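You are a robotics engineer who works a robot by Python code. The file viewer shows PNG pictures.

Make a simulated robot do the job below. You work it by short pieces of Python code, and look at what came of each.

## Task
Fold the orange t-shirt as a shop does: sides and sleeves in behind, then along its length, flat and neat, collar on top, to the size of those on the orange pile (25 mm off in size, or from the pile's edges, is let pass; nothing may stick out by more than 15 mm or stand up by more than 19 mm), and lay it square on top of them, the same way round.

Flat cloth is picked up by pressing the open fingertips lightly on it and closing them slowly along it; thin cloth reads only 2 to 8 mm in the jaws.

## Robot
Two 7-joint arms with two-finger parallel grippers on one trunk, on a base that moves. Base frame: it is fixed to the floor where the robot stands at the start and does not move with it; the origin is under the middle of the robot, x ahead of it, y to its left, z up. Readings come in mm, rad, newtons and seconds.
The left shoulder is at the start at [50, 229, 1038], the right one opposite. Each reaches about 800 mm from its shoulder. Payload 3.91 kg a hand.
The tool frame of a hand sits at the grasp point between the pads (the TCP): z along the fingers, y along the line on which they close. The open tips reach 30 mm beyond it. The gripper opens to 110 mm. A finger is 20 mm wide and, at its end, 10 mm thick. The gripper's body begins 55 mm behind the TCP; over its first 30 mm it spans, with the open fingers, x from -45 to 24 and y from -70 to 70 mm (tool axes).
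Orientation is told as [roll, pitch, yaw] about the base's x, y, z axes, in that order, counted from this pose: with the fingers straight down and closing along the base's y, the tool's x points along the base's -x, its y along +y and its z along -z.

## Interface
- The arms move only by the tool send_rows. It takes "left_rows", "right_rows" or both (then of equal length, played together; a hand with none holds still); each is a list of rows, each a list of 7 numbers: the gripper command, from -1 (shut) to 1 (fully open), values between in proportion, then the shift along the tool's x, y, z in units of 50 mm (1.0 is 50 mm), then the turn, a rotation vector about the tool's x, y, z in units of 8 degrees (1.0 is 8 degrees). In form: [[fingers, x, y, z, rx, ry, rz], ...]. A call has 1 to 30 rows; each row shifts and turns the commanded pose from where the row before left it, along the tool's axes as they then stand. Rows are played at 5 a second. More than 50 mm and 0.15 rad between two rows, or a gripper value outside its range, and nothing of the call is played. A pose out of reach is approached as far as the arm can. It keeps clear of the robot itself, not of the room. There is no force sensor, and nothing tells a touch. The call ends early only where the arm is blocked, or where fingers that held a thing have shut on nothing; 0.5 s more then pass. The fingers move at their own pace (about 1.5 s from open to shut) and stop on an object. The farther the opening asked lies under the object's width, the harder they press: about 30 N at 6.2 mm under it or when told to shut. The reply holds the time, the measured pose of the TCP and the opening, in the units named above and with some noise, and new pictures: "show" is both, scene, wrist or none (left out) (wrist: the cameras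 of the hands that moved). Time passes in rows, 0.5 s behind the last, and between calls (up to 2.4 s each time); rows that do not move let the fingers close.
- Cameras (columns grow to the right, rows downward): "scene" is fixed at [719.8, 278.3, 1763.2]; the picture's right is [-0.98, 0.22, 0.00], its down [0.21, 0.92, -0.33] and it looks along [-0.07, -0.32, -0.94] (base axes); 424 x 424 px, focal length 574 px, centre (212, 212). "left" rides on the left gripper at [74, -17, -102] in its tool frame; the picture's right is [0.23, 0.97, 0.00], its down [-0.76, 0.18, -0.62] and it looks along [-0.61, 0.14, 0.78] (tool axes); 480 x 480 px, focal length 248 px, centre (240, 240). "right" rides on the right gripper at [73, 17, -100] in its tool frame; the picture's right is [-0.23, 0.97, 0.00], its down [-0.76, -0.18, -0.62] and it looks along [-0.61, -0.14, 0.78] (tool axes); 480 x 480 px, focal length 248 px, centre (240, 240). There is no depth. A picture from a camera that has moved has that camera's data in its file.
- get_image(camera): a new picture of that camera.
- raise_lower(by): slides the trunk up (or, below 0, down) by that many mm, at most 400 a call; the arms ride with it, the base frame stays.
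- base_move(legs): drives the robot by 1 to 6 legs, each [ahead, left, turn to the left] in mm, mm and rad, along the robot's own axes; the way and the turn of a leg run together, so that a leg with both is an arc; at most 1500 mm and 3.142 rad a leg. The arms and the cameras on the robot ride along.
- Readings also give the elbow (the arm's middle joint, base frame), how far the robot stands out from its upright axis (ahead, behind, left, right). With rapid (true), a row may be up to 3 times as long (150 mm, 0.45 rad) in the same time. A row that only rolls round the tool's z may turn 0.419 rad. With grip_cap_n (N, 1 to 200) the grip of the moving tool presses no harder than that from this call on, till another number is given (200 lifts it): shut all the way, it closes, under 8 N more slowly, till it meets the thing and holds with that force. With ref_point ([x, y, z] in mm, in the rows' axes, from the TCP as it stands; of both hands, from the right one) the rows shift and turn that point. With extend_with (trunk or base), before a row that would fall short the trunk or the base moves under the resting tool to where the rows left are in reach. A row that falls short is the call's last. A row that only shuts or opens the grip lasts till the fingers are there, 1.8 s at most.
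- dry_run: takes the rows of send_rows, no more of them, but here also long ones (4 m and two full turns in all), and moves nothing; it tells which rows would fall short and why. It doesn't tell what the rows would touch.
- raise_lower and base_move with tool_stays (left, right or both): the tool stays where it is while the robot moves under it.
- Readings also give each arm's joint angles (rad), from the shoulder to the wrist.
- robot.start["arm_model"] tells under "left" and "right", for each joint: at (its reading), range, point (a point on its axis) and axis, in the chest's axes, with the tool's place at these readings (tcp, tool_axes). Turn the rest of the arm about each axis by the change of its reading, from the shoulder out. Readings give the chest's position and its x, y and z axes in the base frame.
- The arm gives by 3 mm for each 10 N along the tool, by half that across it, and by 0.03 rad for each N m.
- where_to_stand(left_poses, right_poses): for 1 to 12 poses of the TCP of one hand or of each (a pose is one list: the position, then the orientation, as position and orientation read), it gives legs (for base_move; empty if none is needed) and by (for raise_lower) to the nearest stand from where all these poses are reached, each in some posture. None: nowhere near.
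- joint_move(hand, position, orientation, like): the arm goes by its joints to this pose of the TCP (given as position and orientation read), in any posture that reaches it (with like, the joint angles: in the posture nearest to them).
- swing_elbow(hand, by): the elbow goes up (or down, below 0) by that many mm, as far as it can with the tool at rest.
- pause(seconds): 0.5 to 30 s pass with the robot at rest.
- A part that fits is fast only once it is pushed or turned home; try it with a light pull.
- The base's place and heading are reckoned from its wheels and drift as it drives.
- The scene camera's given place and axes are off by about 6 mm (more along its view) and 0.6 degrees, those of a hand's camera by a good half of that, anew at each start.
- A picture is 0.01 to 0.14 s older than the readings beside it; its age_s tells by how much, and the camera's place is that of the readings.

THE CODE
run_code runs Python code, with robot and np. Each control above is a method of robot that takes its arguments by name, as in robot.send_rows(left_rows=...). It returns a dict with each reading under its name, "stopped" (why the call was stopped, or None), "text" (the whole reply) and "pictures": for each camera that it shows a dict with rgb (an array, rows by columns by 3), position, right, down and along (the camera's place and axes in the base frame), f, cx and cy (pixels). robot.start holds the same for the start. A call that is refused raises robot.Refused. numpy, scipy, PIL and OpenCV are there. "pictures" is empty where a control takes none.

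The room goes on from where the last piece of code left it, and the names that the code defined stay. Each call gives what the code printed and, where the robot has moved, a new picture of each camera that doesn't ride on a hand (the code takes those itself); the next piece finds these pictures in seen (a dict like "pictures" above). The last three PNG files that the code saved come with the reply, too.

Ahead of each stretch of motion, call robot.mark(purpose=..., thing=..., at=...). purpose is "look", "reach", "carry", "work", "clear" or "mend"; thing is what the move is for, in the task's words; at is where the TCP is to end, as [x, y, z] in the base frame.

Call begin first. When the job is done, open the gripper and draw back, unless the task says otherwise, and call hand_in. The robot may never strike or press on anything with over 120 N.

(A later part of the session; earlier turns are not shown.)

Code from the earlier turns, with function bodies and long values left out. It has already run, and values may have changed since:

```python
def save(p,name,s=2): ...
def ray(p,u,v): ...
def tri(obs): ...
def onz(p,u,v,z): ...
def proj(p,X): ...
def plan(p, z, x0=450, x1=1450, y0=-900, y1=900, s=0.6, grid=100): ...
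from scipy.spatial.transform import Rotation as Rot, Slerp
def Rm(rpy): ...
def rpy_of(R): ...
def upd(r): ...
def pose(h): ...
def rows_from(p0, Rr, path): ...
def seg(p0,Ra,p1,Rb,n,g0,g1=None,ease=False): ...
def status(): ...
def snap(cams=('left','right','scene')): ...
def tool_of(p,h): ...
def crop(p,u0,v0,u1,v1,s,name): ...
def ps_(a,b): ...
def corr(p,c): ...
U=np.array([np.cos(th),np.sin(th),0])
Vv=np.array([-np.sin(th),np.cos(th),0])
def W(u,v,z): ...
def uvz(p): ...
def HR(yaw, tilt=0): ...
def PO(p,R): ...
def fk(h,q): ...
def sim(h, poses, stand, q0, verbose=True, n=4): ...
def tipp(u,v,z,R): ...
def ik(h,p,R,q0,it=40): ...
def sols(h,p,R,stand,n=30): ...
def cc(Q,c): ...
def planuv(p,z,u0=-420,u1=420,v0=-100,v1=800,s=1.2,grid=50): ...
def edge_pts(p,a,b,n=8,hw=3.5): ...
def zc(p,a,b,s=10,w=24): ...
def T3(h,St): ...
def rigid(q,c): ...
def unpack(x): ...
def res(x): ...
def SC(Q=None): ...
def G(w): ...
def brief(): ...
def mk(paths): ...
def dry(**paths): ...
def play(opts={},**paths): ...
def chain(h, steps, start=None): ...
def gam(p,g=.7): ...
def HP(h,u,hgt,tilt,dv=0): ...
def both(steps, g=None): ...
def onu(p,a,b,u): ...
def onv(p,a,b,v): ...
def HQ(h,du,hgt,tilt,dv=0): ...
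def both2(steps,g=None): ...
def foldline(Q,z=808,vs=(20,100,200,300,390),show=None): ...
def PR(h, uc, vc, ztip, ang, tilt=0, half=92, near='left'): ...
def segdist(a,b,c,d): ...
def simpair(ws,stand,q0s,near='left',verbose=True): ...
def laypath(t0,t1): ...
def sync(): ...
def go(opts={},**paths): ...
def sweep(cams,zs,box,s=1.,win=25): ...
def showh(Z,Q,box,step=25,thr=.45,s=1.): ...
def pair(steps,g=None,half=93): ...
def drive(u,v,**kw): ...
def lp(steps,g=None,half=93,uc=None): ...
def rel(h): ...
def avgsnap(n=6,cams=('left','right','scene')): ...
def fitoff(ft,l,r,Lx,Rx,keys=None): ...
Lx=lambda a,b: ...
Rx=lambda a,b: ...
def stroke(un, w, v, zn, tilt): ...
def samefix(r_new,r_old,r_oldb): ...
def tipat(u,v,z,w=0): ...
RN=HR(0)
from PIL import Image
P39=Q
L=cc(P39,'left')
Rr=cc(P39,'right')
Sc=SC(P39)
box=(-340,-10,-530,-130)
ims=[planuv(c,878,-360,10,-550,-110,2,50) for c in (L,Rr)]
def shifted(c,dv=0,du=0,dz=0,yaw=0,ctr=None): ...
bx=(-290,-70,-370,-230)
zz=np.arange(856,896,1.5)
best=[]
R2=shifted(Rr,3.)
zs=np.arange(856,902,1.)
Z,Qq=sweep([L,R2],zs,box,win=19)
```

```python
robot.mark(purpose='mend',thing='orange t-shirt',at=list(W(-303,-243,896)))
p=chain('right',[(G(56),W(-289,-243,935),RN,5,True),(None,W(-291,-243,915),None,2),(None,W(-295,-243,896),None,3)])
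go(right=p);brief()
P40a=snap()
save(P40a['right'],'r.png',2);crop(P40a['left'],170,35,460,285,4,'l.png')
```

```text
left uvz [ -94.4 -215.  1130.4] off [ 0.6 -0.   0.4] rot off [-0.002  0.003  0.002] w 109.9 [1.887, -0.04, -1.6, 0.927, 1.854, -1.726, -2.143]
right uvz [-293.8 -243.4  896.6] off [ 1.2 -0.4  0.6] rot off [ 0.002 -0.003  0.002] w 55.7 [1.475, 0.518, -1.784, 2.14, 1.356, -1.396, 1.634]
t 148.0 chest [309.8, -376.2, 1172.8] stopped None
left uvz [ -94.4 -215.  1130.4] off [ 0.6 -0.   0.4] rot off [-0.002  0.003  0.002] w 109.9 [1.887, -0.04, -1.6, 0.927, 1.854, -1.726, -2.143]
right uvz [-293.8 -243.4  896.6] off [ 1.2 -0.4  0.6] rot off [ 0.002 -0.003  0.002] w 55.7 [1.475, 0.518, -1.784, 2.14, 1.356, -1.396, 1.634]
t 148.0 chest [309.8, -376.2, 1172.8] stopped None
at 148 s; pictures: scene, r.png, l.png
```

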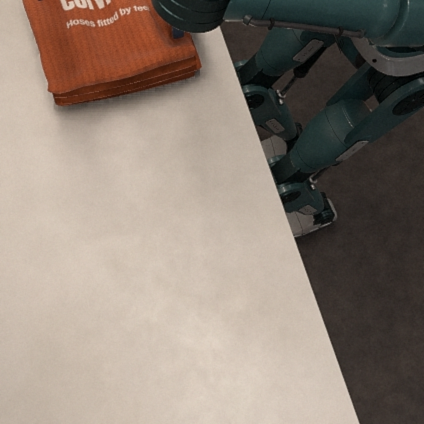

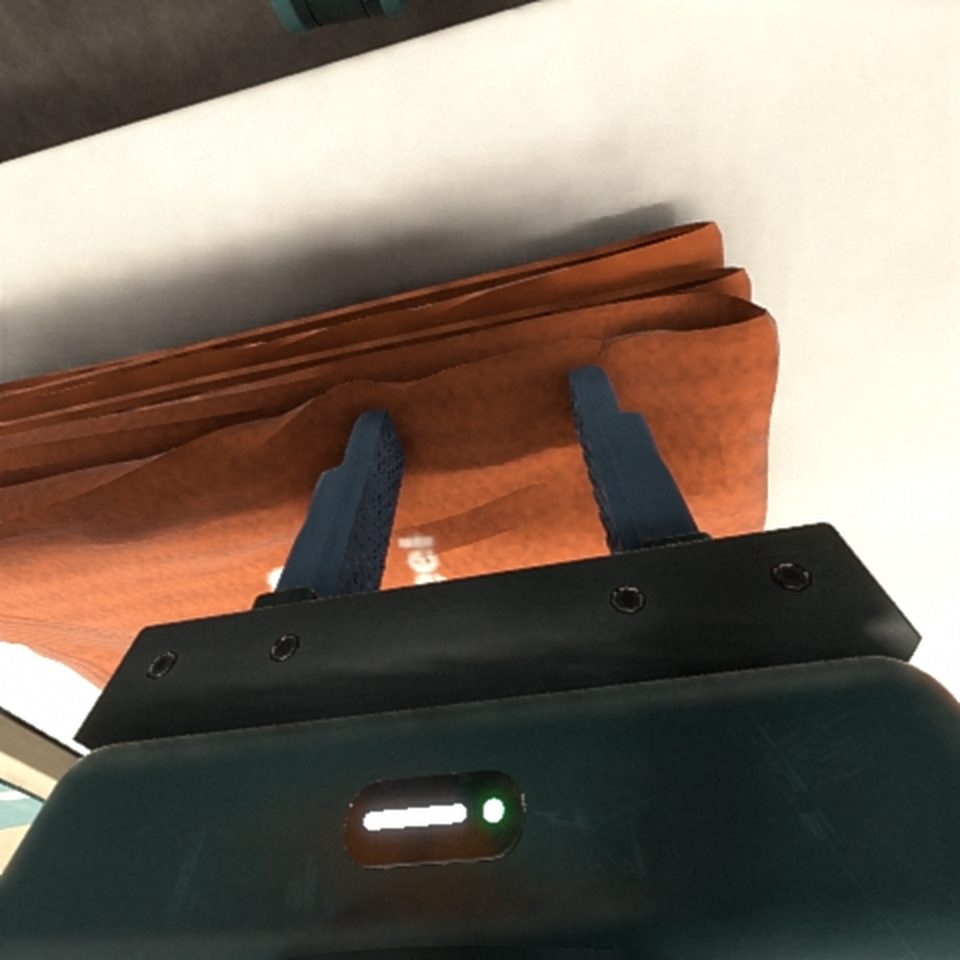

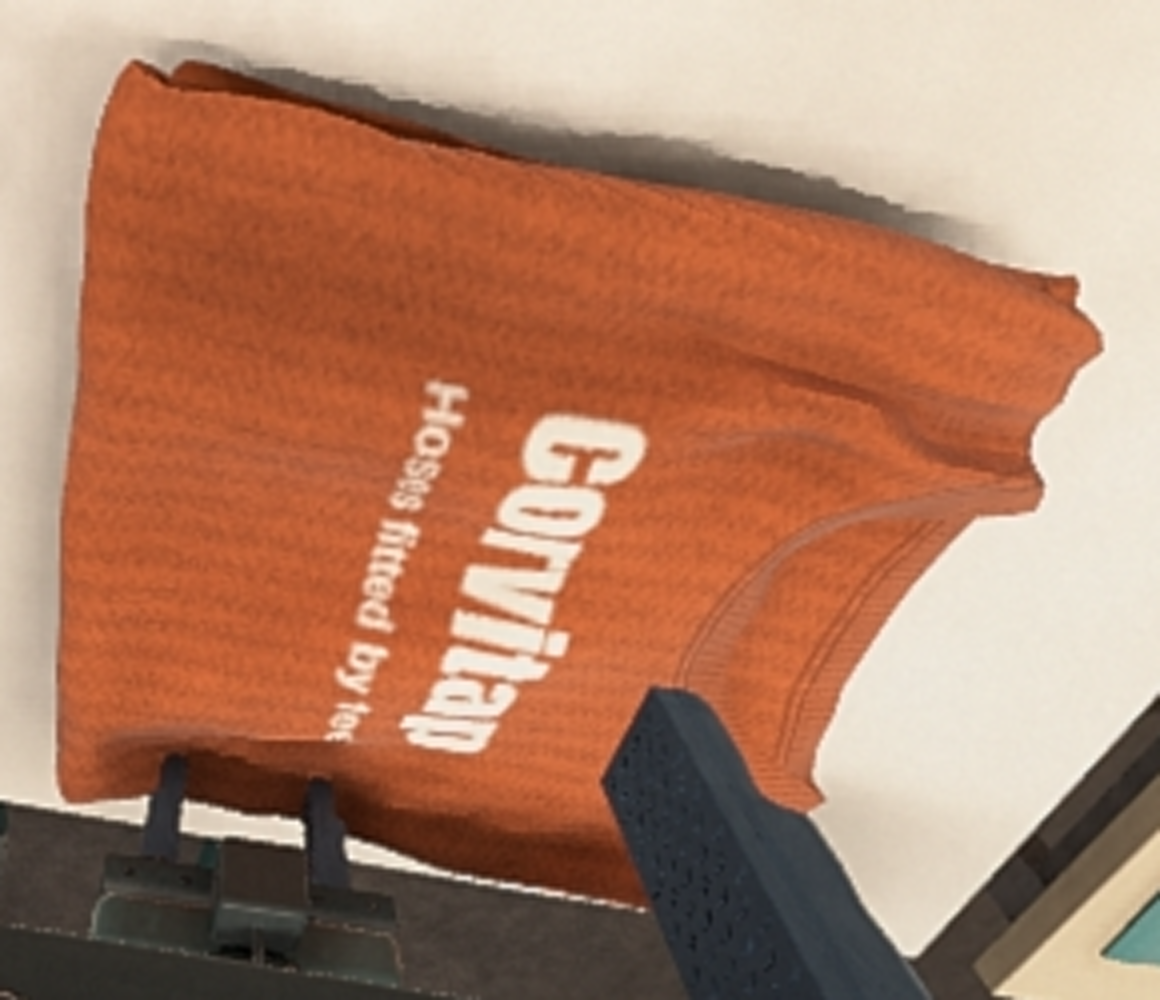

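```python
p=chain('right',[(None,W(-296,-243,894.2),None,1),(None,W(-304,-243,894.2),None,4)])
go(right=p);brief()
P40b=snap()
save(P40b['right'],'r.png',2);crop(P40b['left'],170,35,460,285,4,'l.png');crop(P40b['scene'],10,0,220,120,6,'s.png')
```

```text
left uvz [ -94.2 -215.  1130.2] off [ 0.8 -0.   0.2] rot off [-0.002  0.003  0.002] w 109.9 [1.887, -0.04, -1.6, 0.927, 1.854, -1.726, -2.143]
right uvz [-301.3 -242.7  895.7] off [2.7 0.3 1.5] rot off [ 0.003 -0.009  0.002] w 55.7 [1.471, 0.517, -1.787, 2.168, 1.337, -1.401, 1.665]
t 149.5 chest [310.0, -376.2, 1172.7] stopped None
left uvz [ -94.2 -215.  1130.2] off [ 0.8 -0.   0.2] rot off [-0.002  0.003  0.002] w 109.9 [1.887, -0.04, -1.6, 0.927, 1.854, -1.726, -2.143]
right uvz [-301.3 -242.7  895.7] off [2.7 0.3 1.5] rot off [ 0.003 -0.009  0.002] w 55.7 [1.471, 0.517, -1.787, 2.168, 1.337, -1.401, 1.665]
t 149.5 chest [310.0, -376.2, 1172.7] stopped None
at 149 s; pictures: scene, r.png, l.png, s.png
```

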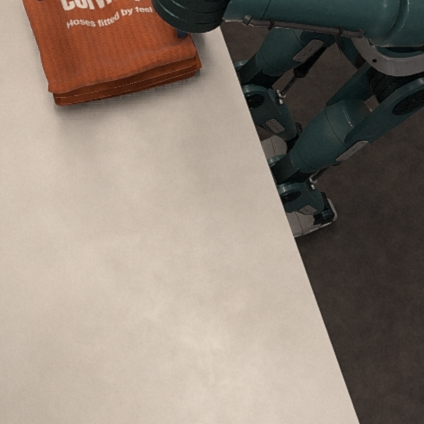

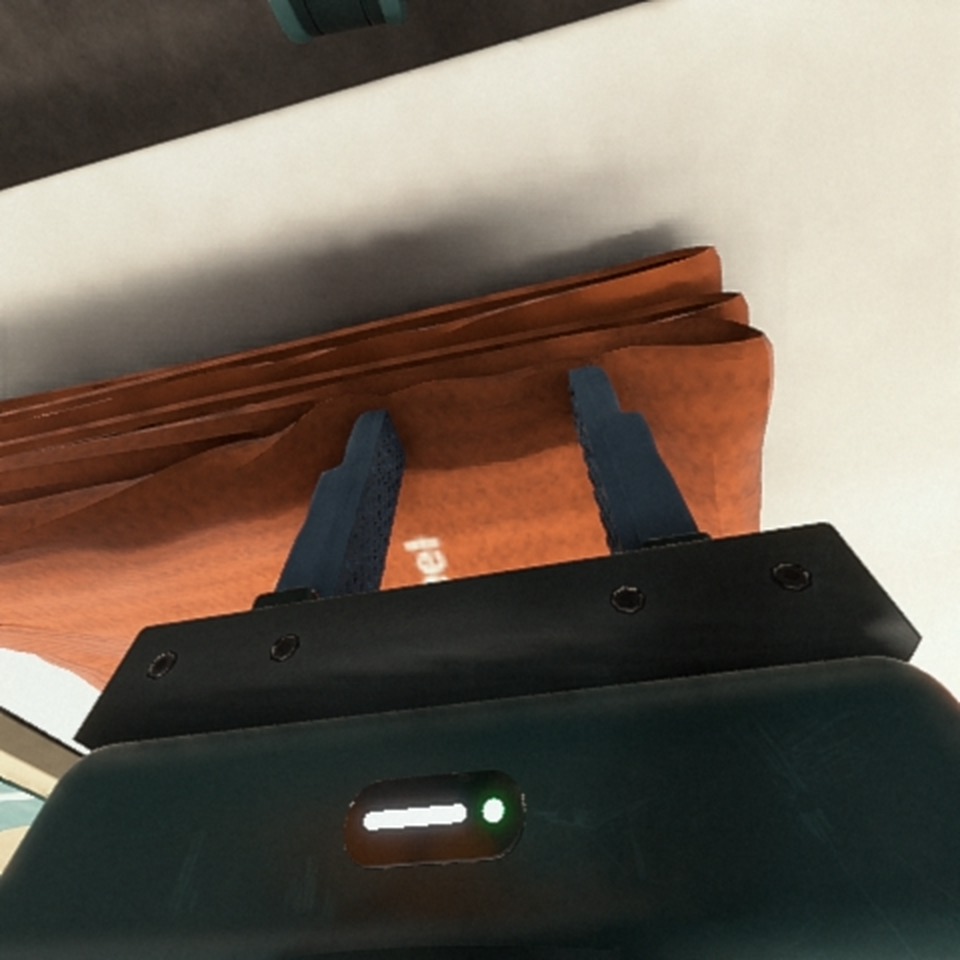

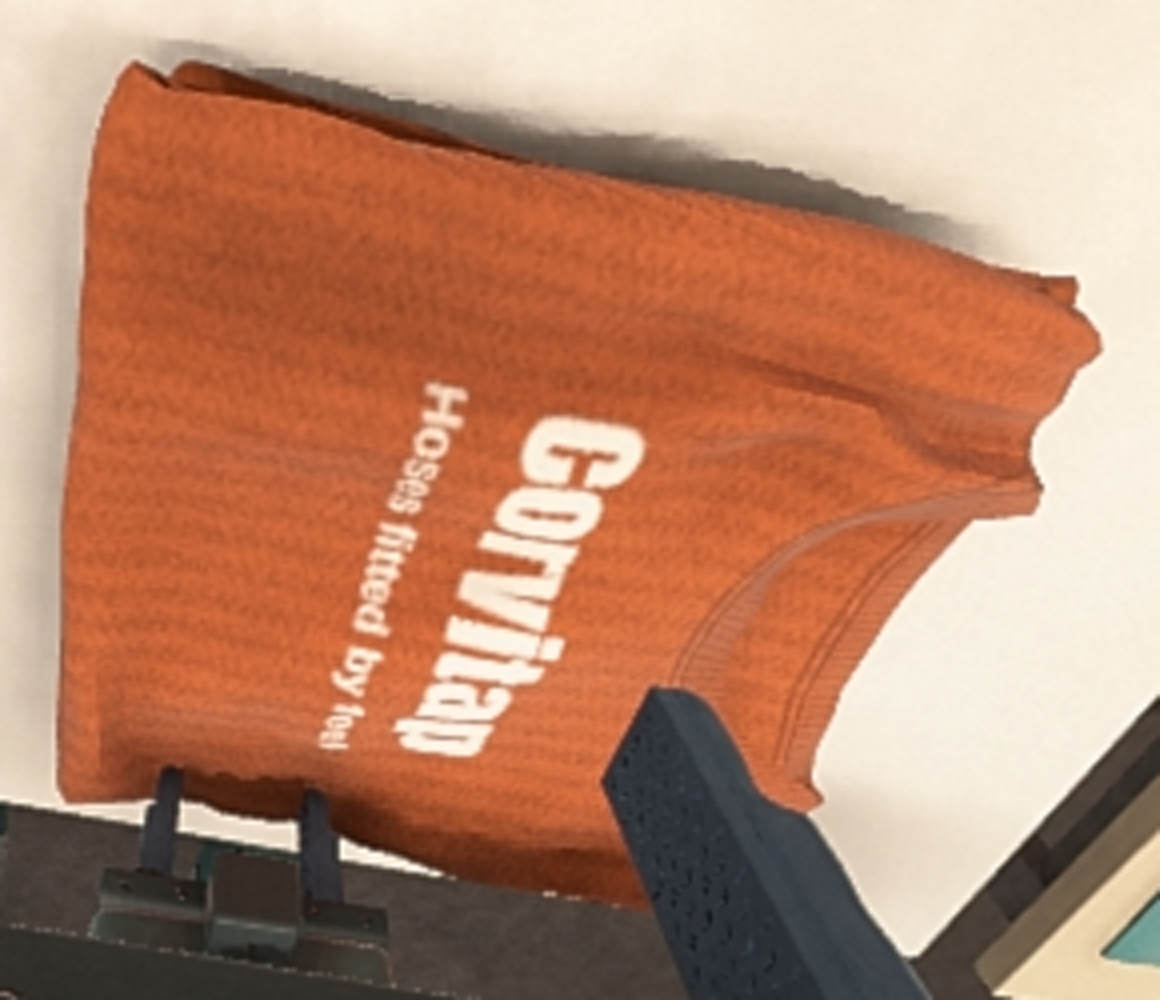

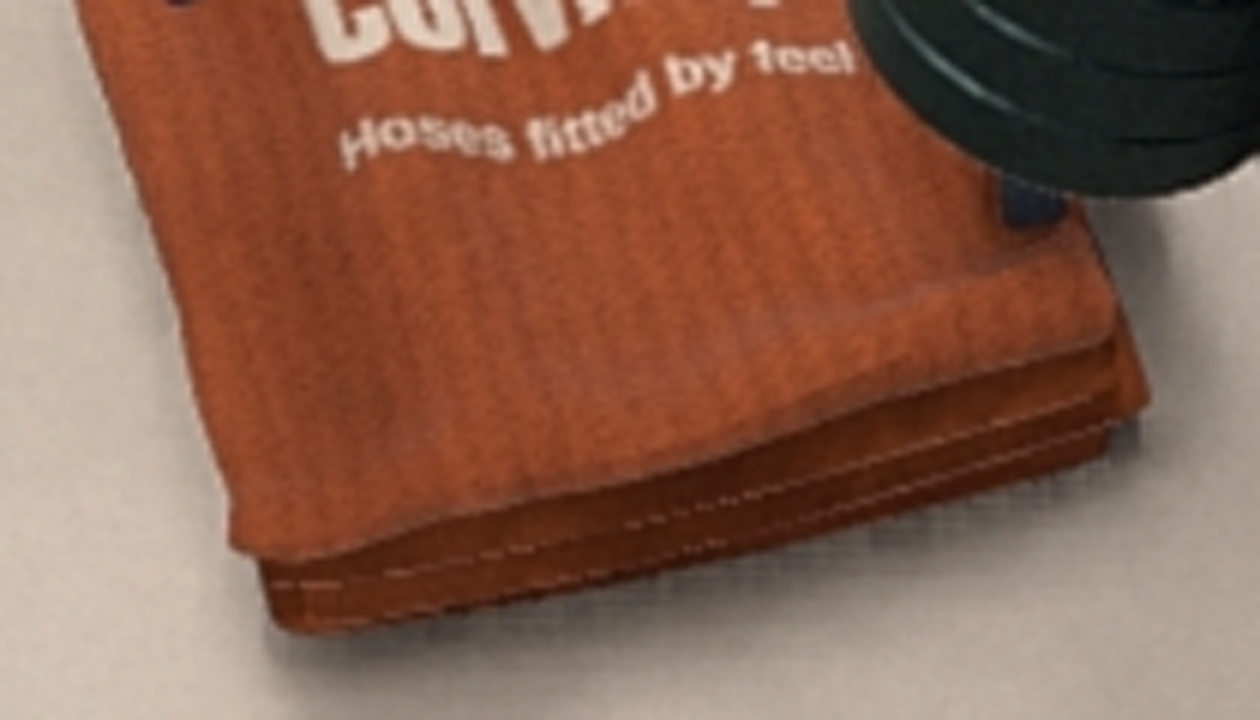

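```python
robot.mark(purpose='mend',thing='orange t-shirt',at=list(W(-300,-370,1000)))
p=chain('right',[(None,W(-302.5,-243,900),None,1),(None,W(-302,-246,935),None,2),(G(110),W(-300,-370,1000),None,5,True)])
go(right=p);brief()
P41=avgsnap(4)
save(P41['right'],'r.png',2);crop(P41['left'],170,35,460,285,4,'l.png');crop(P41['scene'],10,0,220,120,6,'s.png')
```

```text
left uvz [ -94.2 -214.9 1130.5] off [0.8 0.1 0.5] rot off [-0.002  0.003  0.002] w 109.9 [1.881, -0.037, -1.602, 0.932, 1.85, -1.721, -2.14]
right uvz [-300.  -370.1  999.7] off [ 0.  -0.1 -0.3] rot off [-0.     0.004  0.004] w 109.9 [1.703, 1.019, -1.66, 2.349, 1.641, -1.539, 1.307]
t 151.6 chest [310.2, -376.5, 1175.9] stopped None
left uvz [ -94.2 -214.9 1130.5] off [0.8 0.1 0.5] rot off [-0.002  0.003  0.002] w 109.9 [1.881, -0.037, -1.602, 0.932, 1.85, -1.721, -2.14]
right uvz [-300.  -370.1  999.7] off [ 0.  -0.1 -0.3] rot off [-0.     0.004  0.004] w 109.9 [1.703, 1.019, -1.66, 2.349, 1.641, -1.539, 1.307]
t 151.6 chest [310.2, -376.5, 1175.9] stopped None
at 152 s; pictures: scene, r.png, l.png, s.png
```

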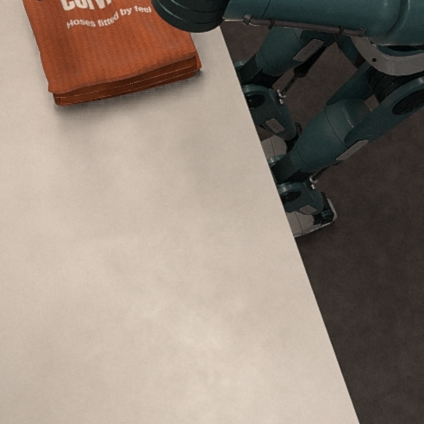

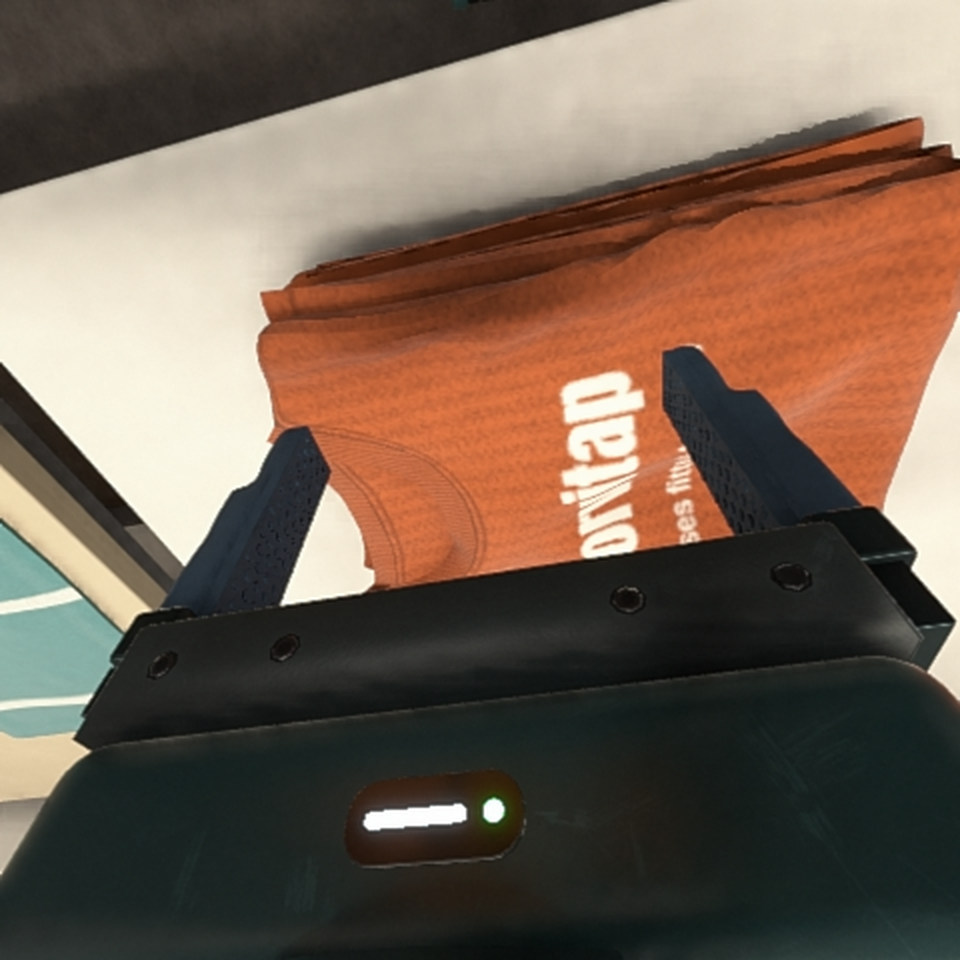

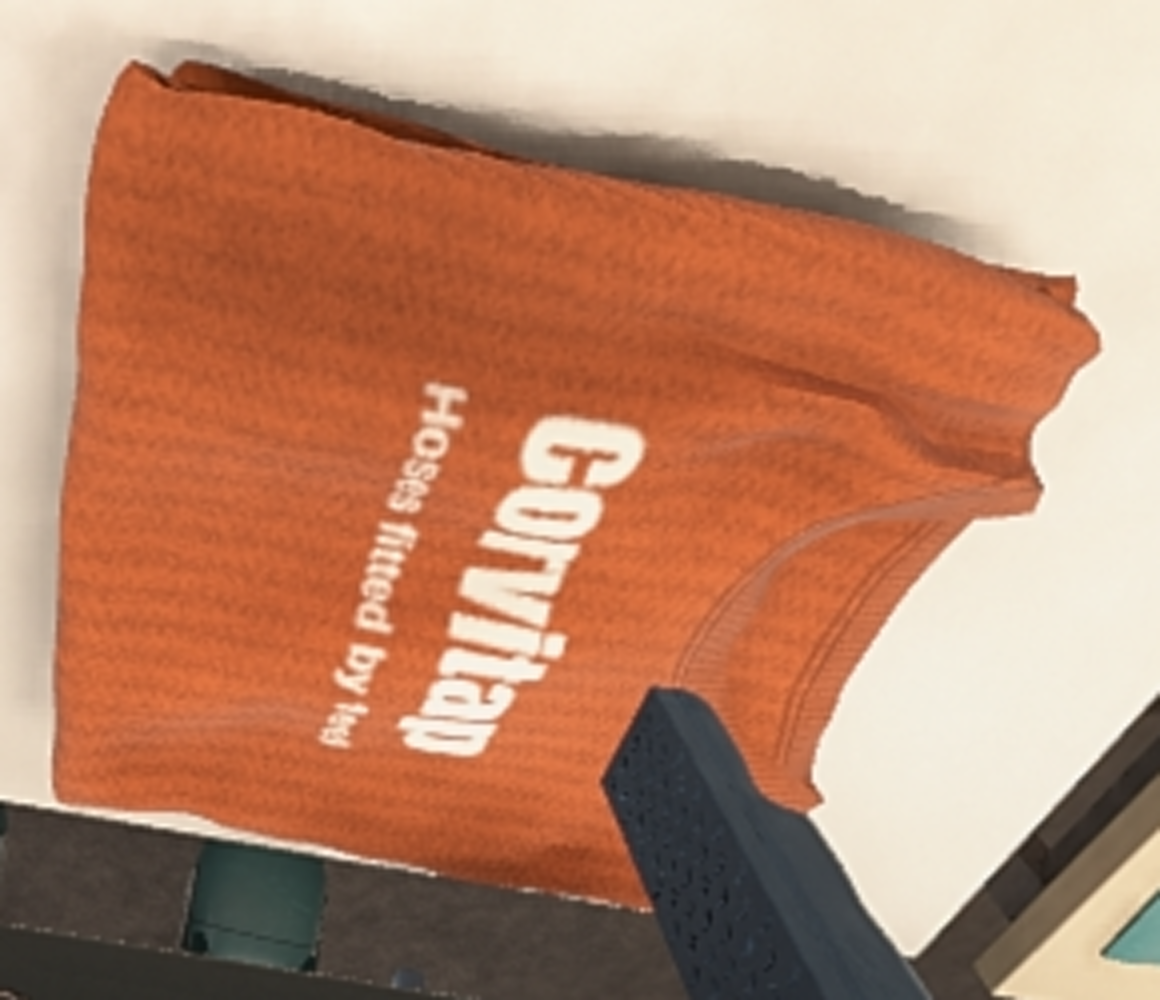

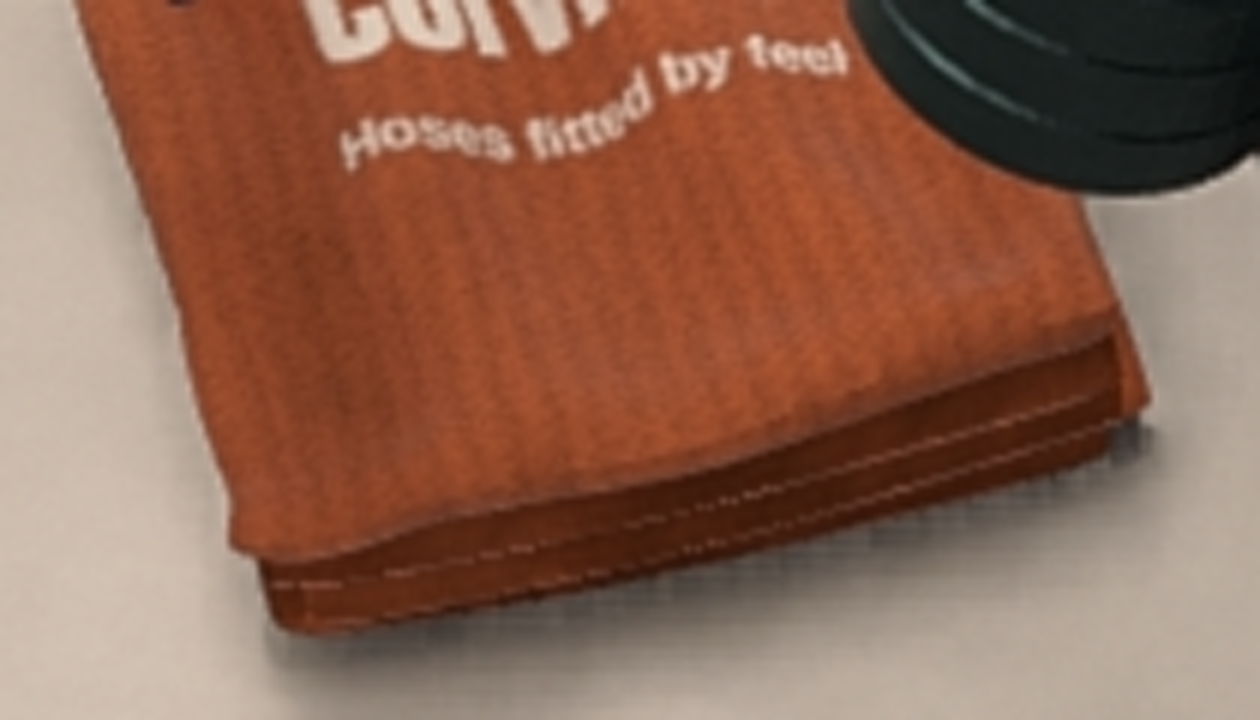

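```python
L=cc(P41,'left');Rr=cc(P41,'right');Sc=SC(P41)
bx=(-290,-120,-370,-230);zz=np.arange(856,896,1.5)
best=[]
for dv in np.arange(-1.5,8,1.5):
    Z,Qq=sweep([L,shifted(Rr,dv)],zz,bx,win=21);best.append((Qq.mean().round(3),dv))
best.sort(reverse=True);print(best[:3])
R2=shifted(Rr,best[0][1])
Z,Qq=sweep([L,R2],zs,box,win=19);showh(Z,Qq,box,step=12,thr=.55)
Z,Qq=sweep([L,Sc],zs,box,win=23);showh(Z,Qq,box,step=12,thr=.5)
ims=[planuv(c,875,-360,10,-550,-110,2,50) for c in (L,R2)]
Image.fromarray(np.hstack(ims)).save('p.png')
crop(gam(P41['right'],.7),115,45,480,230,4,'r.png')
```

```text
.    .
-116  861    .    .    .    .    .    .    .    .    .    .    .    .    .    .  861    .    .    .    .    .    .    .    .    .    .    .  858    .    .    .  856  856
-128  862    .    .    .    .    .    .    .    .    .    .    .    .    .    .  869    .  878    .    .  859    .    .    .    .    .    .  858    .    .  866  856    .
-140  862  863    .    .    .    .    .    .    .    .    .  870  870    .  877  877  877  876  869    .  860    .    .  870  889    .  856  857    .    .  867    .    .
-152  862  862    .    .    .    .    .    .    .    .    .  864  864  868  867  880  871  875  877  878  879  878  877  869  866  875  856  857  856    .  859    .    .
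-164  861  861    .    .    .    .    .    .    .    .    .  862  862  864  866  868  870  875  877  879  879  878  877    .  865  856  856  857  856  856  856  896    .
-176  861  861    .    .    .    .    .    .    .    .    .    .  862    .    .  870    .  881  881  880  879  877  876    .  865  856  856  857  856  877    .    .    .
-188  861  862  862    .    .    .    .    .    .    .    .    .  864    .    .  870  882  882  882    .    .    .    .    .    .  856  856  856  856  856    .    .    .
-200  861  862  872    .    .    .    .    .    .    .    .    .    .  881  881  881  881  880  879    .    .    .    .    .    .    .  856  877  866    .    .    .    .
-212    .  863  866    .    .    .    .    .    .    .    .    .    .  881  881  881  879  878  875  871  870    .    .    .    .    .    .  882    .    .    .    .    .
-224    .  864  867  865    .  857  856    .    .    .    .    .    .    .  876    .  874  874  870  869  858    .    .    .    .    .    .    .    .    .    .    .    .
-236    .    .    .  858  857  857  856  870    .    .    .    .    .  875    .  891  871  872  869  867  866    .    .    .    .    .    .    .    .    .    .    .    .
-248    .    .    .  857  856  856  857  857  879    .    .    .    .  872  869  869  869  869  867  866  866    .    .    .    .    .    .    .    .    .    .    .    .
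-260    .    .    .  857    .    .  899  899  899  867    .    .    .    .  868  868  868  868  866  866  866    .    .    .    .    .    .    .    .    .    .    .    .
-272    .    .    .    .    .    .  889  868  867  889  889    .    .  868    .  899    .  878  879    .    .    .    .    .    .    .    .    .    .    .    .    .    .
-284    .    .    .    .    .    .    .    .    .  871  870  870    .    .    .  873    .    .    .    .  872  869  866    .    .    .    .    .    .    .    .    .    .
-296    .    .    .    .    .  890    .  883  885  885  884    .    .    .  856  899  884  884  883  880    .  868  866  896    .    .    .    .    .    .    .    .    .
-308    .    .    .    .  879  880  880    .    .    .    .    .    .    .  869  881  882  869  868  881  866  870  870  869  868    .    .    .    .    .    .    .    .
-320    .    .    .    .    .    .    .    .    .    .    .    .    .  868  870  869  869  868  880  866  867    .    .  868  867  866    .    .    .    .    .    .    .
-332    .    .    .    .    .  872    .    .    .    .    .    .    .    .    .    .    .    .  865    .    .  868    .    .    .    .    .    .    .    .    .    .    .
   v -140 -152 -164 -176 -188 -200 -212 -224 -236 -248 -260 -272 -284 -296 -308 -320 -332 -344 -356 -368 -380 -392 -404 -416 -428 -440 -452 -464 -476 -488 -500 -512 -524
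 -20  865  861  856  881  878  876    .    .    .    .    .    .    .    .    .    .    .    .    .    .    .    .    .    .    .    .    .    .    .    .    .    .    .
 -32  869    .    .    .    .    .    .    .    .    .    .    .    .    .    .    .    .    .    .    .    .    .    .    .    .    .    .    .    .    .    .    .    .
 -44    .    .    .    .    .    .    .    .    .    .    .    .    .    .    .    .    .    .    .    .    .    .    .    .    .    .    .    .    .    .    .    .    .
 -56    .    .    .    .    .    .    .    .    .    .    .    .    .  881  881  881    .    .    .    .    .    .    .    .    .    .    .    .    .    .    .    .    .
 -68  858  857    .  874  874  874  874  876  878  879  879  880  879  877  877  873    .    .    .    .    .    .    .    .    .    .    .    .    .    .    .    .    .
 -80  856  856    .  875  875  874  874  875  877  878  878  877  877  876  874  872    .    .    .    .    .    .    .    .    .    .    .    .    .    .    .    .    .
 -92  856  856    .  875  874  874  874  877  878  878  883  882  881  881  879  875    .    .    .    .    .    .    .    .    .    .    .    .    .    .    .    .    .
-104  856    .    .    .  876  877  881  881  882  886  884  884  884  884  882    .    .    .    .    .    .    .    .    .    .    .    .    .    .    .    .    .    .
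-116  856    .    .  884  883  883  884  885  885  886  886  886  886  884  882    .    .    .    .    .    .    .    .    .    .    .    .    .    .    .    .    .    .
-128  856  856    .  884  884  883  884  884  883  881  884  884  883  882  879    .    .    .    .    .    .    .    .    .    .    .    .    .    .    .    .    .    .
-140  856    .    .  883  881  880    .    .    .  875  870  872  874  876  875    .    .    .    .    .    .    .    .    .    .    .    .    .    .    .    .    .    .
-152    .    .    .  881  875  900  870  869  868  867  867  867  867  868  870    .    .    .    .    .    .    .    .    .    .    .    .    .    .    .    .    .    .
-164    .    .    .    .  869  868  867  866  866  865  865  866  866  868  867    .    .    .    .    .    .    .    .    .    .    .    .    .    .    .    .    .    .
-176    .    .    .  901  869  867  867  866  865  865  867  867  867  868    .    .    .    .    .    .    .    .    .    .    .    .    .    .    .    .    .    .    .
-188    .    .    .  874  870  868  868  868    .  873  874  876  878    .    .    .    .    .    .    .    .    .    .    .    .    .    .    .    .    .    .    .    .
-200    .    .    .  877  873  871  874  875  877  880  882  882  880    .    .    .    .    .    .    .    .    .    .    .    .    .    .    .    .    .    .    .    .
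-212    .    .    .  880  876  875  877  884  884  884  884  884    .    .    .    .    .    .    .    .    .    .    .    .    .    .    .    .    .    .    .    .    .
-224    .    .    .  882  880  881  884  885  885  884  884  883    .    .    .    .    .    .    .    .    .    .    .    .    .    .    .    .    .    .    .    .    .
-236    .    .    .  883  883  884  884  885  856  858  880  879    .    .    .    .    .    .    .    .    .    .    .    .    .    .    .    .    .    .    .    .    .
-248    .    .  856  885  883  883  859  860    .    .  872  872    .    .    .    .    .    .    .    .    .    .    .    .    .    .    .    .    .    .    .    .    .
-260    .    .    .    .  882    .  860    .    .    .    .    .    .    .    .    .    .    .    .    .    .    .    .    .    .    .    .    .    .    .    .    .    .
-272    .    .  856    .  880  877    .    .    .    .    .    .    .    .    .    .    .    .    .    .    .    .    .    .    .    .    .    .    .    .    .    .    .
-284    .    .  858    .    .    .    .    .    .    .    .    .    .    .    .    .    .    .    .    .    .    .    .    .    .    .    .    .    .    .    .    .    .
-296    .    .  859    .    .    .    .    .    .    .    .    .    .    .    .    .    .    .    .    .    .    .    .    .    .    .    .    .    .    .    .    .    .
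-308    .    .  874  874  872    .    .    .    .    .    .    .    .    .    .    .    .    .    .    .    .    .    .    .    .    .    .    .    .    .    .    .    .
-320    .    .  874  874    .    .    .    .    .    .    .    .    .    .    .    .    .    .    .    .    .    .    .    .    .    .    .    .    .    .    .    .    .
-332    .    .    .    .    .    .    .    .    .    .    .    .    .    .    .    .    .    .    .    .    .    .    .    .    .    .    .    .    .    .    .    .    .
at 152 s; pictures: p.png, r.png
```

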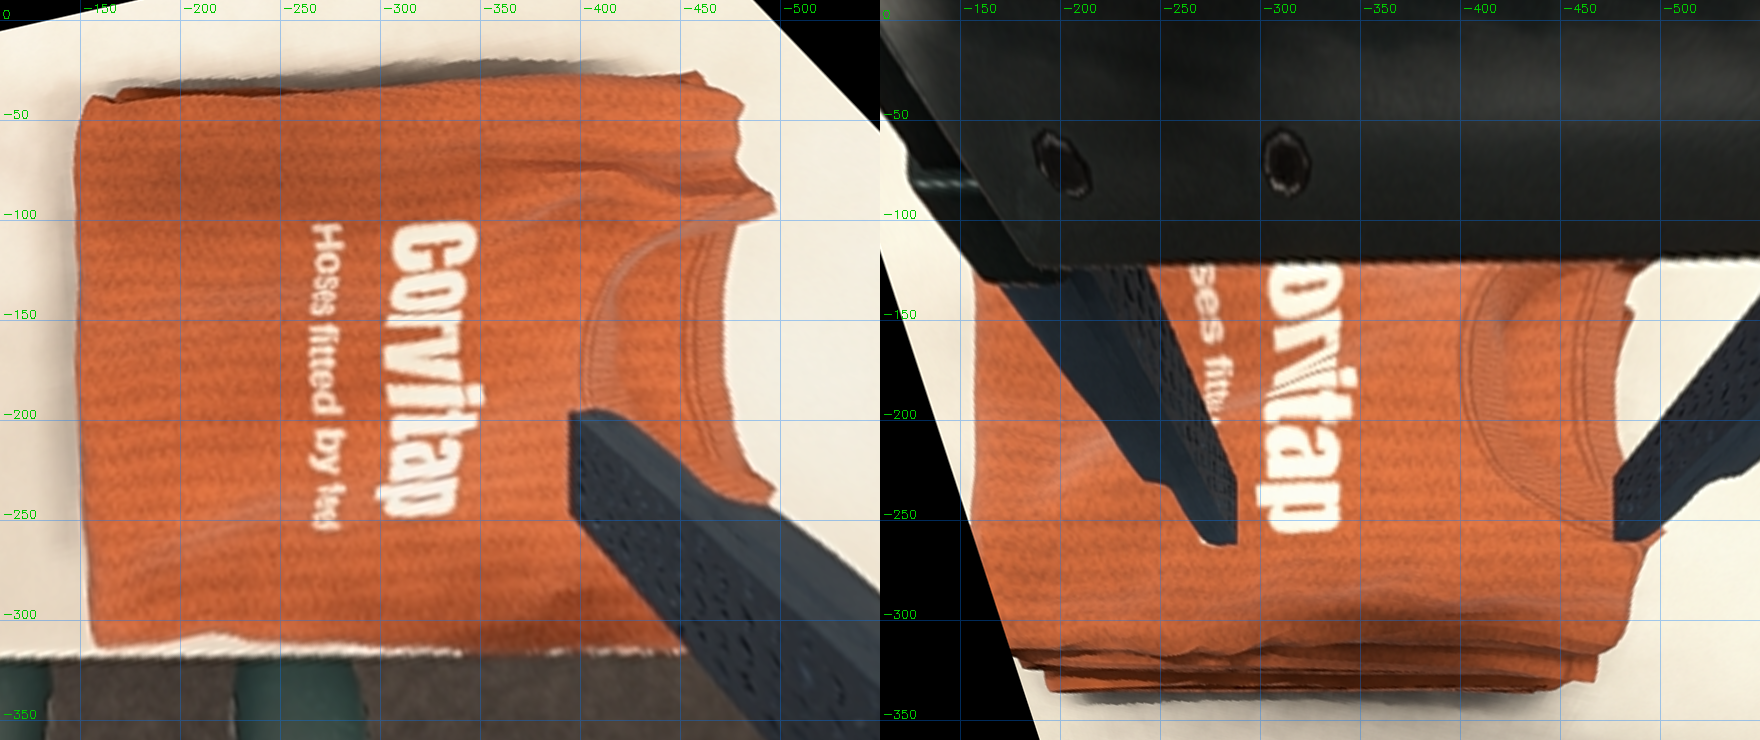

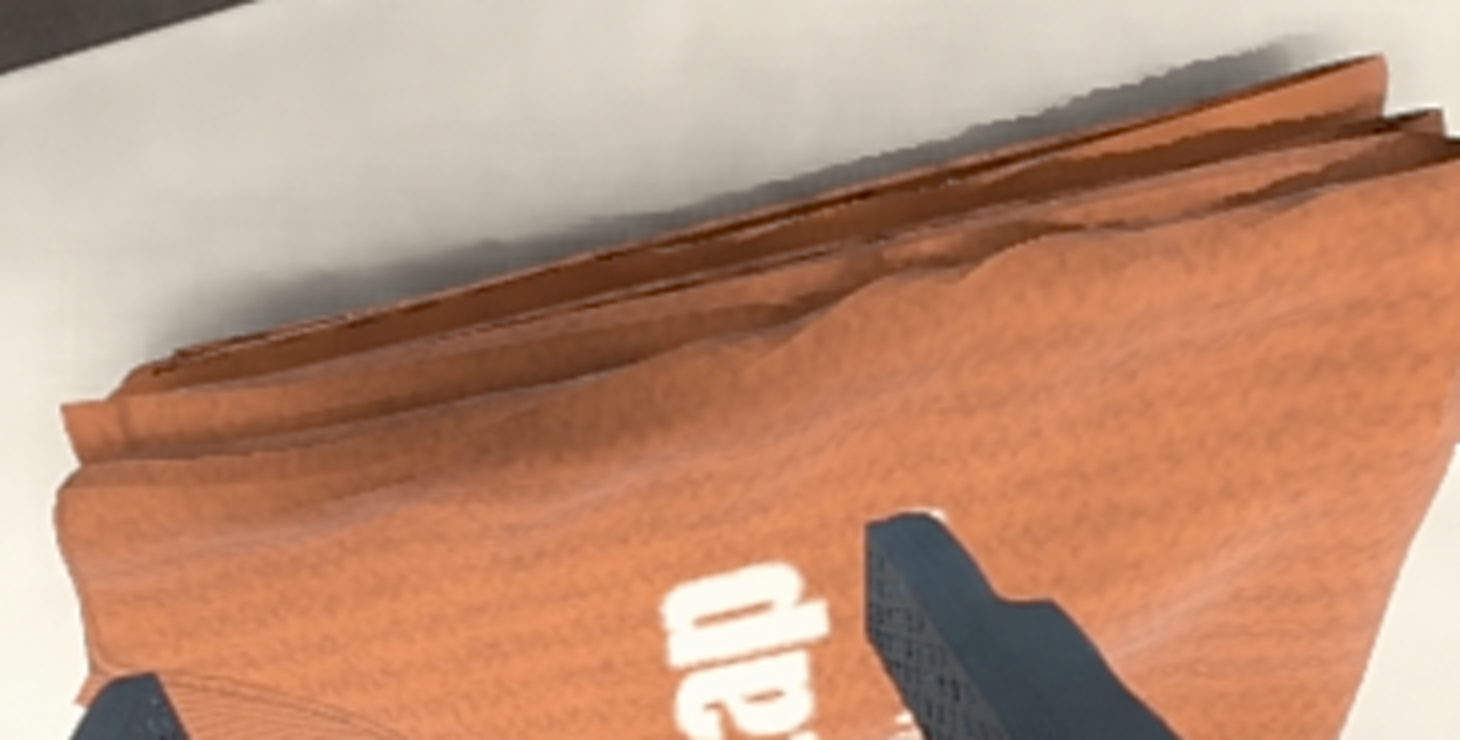

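```python
crop(gam(P41['right'],.7),120,120,200,190,12,'r.png')
crop(gam(P39['right'],.7),65,110,145,180,12,'l.png')
for tl in(0,-.1,-.2):
    Rt=HR(0,tl)
    def tp(u,v,z):return W(u,v,z)-Rt[:,2]*30
    p=chain('right',[(G(26),tp(-348,-440,900),Rt,5,True),(None,tp(-348,-440,851),None,3),(None,tp(-331,-440,851),None,4)])
    print(tl,robot.dry_run(**mk({'right':p}))['text'][:400])
```

```text
0 every row is in reach
-0.1 every row is in reach
-0.2 every row is in reach
at 152 s; pictures: scene, r.png, l.png
```

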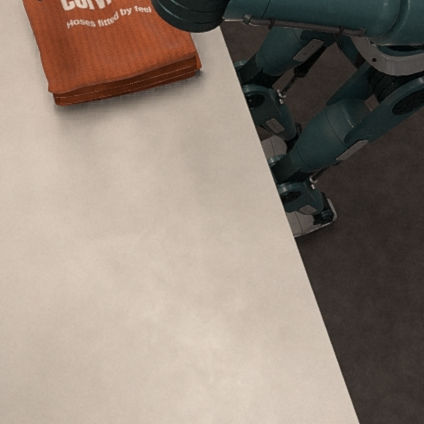

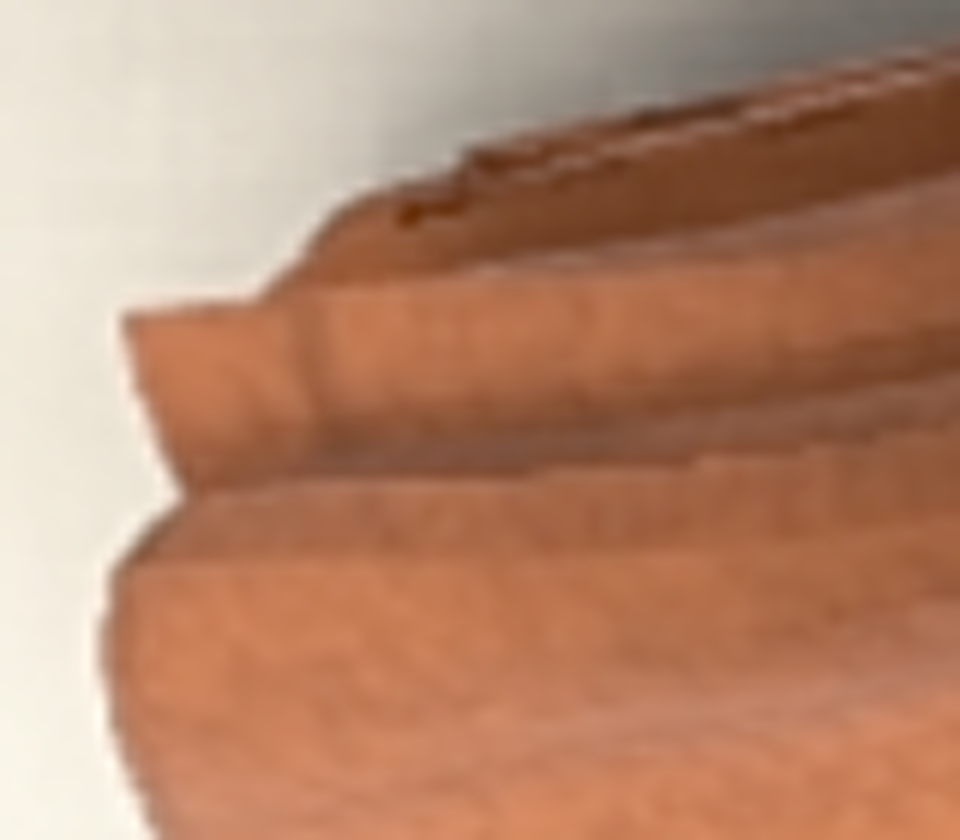

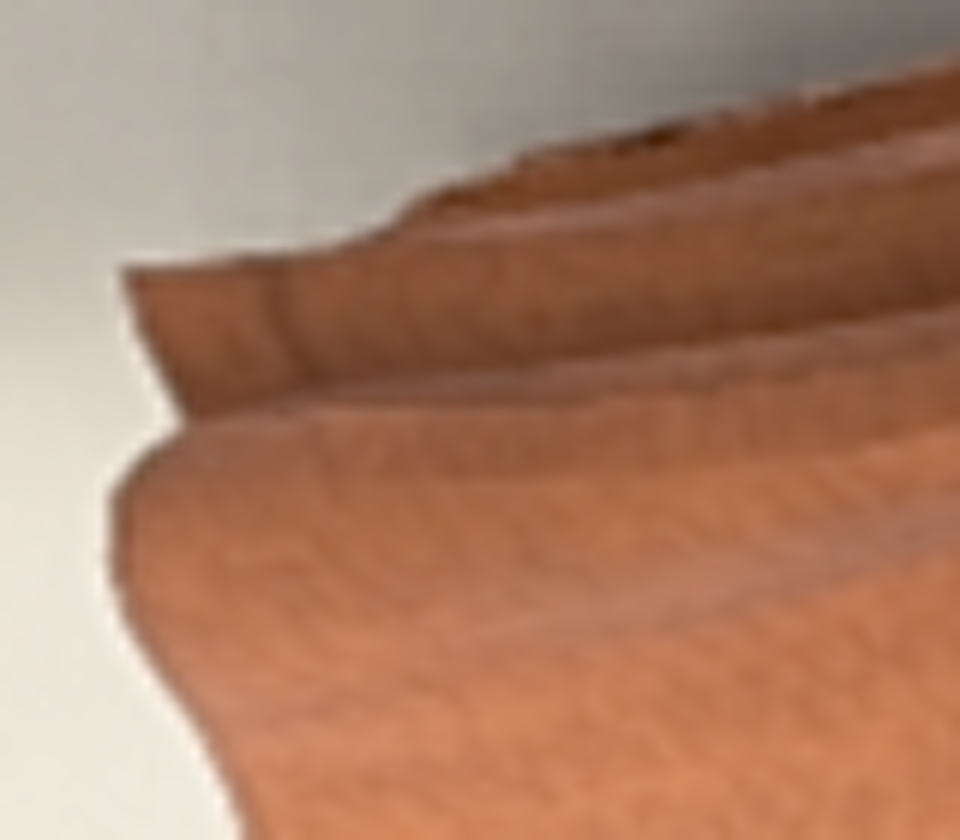

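```python
A=cc(P41,'right');B=cc(P39,'right')
for nm,a,b in(('hem corner',(122,316),(122,270)),('hem stitch',(290,298),(258,258)),('shoulder',(110,600),(110,520))):
    r=tri([(A,120+a[0]/12,120+a[1]/12),(B,65+b[0]/12,110+b[1]/12)])
    print(nm,r if not isinstance(r,np.ndarray) else uvz(r).round(1), uvz(r[0]).round(1) if isinstance(r,tuple) else '')
for z in(858,864):
    print(z,[uvz(onz(A,120+x/12,120+y/12,z)).round(0) for x,y in((122,316),(290,298),(600,250),(950,175))])
    print(z,'top',[uvz(onz(A,120+x/12,120+y/12,z+8)).round(0) for x,y in((185,495),(300,482),(600,470),(950,430))])
```

```text
hem corner (array([ 617.3, -651.5,  877.1]), [0.6, 0.6]) [-331.2 -466.4  877.1]
hem stitch (array([ 618. , -638.4,  877.1]), [0.8, 0.8]) [-329.5 -453.4  877.1]
shoulder (array([ 634.5, -655.5,  890. ]), [1.3, 1.3]) [-314.3 -471.7  890. ]
858 [array([-328., -476.,  858.]), array([-326., -461.,  858.]), array([-324., -435.,  858.]), array([-323., -406.,  858.])]
858 top [array([-315., -473.,  866.]), array([-314., -464.,  866.]), array([-310., -440.,  866.]), array([-306., -411.,  866.])]
864 [array([-329., -472.,  864.]), array([-327., -459.,  864.]), array([-325., -433.,  864.]), array([-325., -405.,  864.])]
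864 top [array([-317., -470.,  872.]), array([-316., -461.,  872.]), array([-311., -437.,  872.]), array([-308., -409.,  872.])]
at 152 s; pictures: none, as the robot has not moved
```

```python
robot.mark(purpose='mend',thing='orange t-shirt',at=list(W(-331,-441,882)))
p=chain('right',[(G(26),W(-349,-441,930),RN,6,True),(None,W(-348,-441,882),None,3,True),(None,W(-331,-441,882),None,5)])
go(right=p);brief()
P42=avgsnap(3)
save(gam(P42['right'],.8),'r.png',2);crop(P42['left'],170,35,460,285,4,'l.png')
```

```text
left uvz [ -94.2 -215.  1130.2] off [ 0.8 -0.   0.2] rot off [-0.002  0.003  0.002] w 109.9 [1.881, -0.037, -1.602, 0.932, 1.85, -1.721, -2.14]
right uvz [-330.8 -441.1  881.5] off [ 0.2 -0.1 -0.5] rot off [ 0.003 -0.002 -0.   ] w 26.2 [1.408, 1.297, -1.841, 2.379, 1.223, -1.309, 1.121]
t 154.6 chest [310.2, -376.6, 1175.9] stopped None
left uvz [ -94.2 -215.  1130.2] off [ 0.8 -0.   0.2] rot off [-0.002  0.003  0.002] w 109.9 [1.881, -0.037, -1.602, 0.932, 1.85, -1.721, -2.14]
right uvz [-330.8 -441.1  881.5] off [ 0.2 -0.1 -0.5] rot off [ 0.003 -0.002 -0.   ] w 26.2 [1.408, 1.297, -1.841, 2.379, 1.223, -1.309, 1.121]
t 154.6 chest [310.2, -376.6, 1175.9] stopped None
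at 155 s; pictures: scene, r.png, l.png
```

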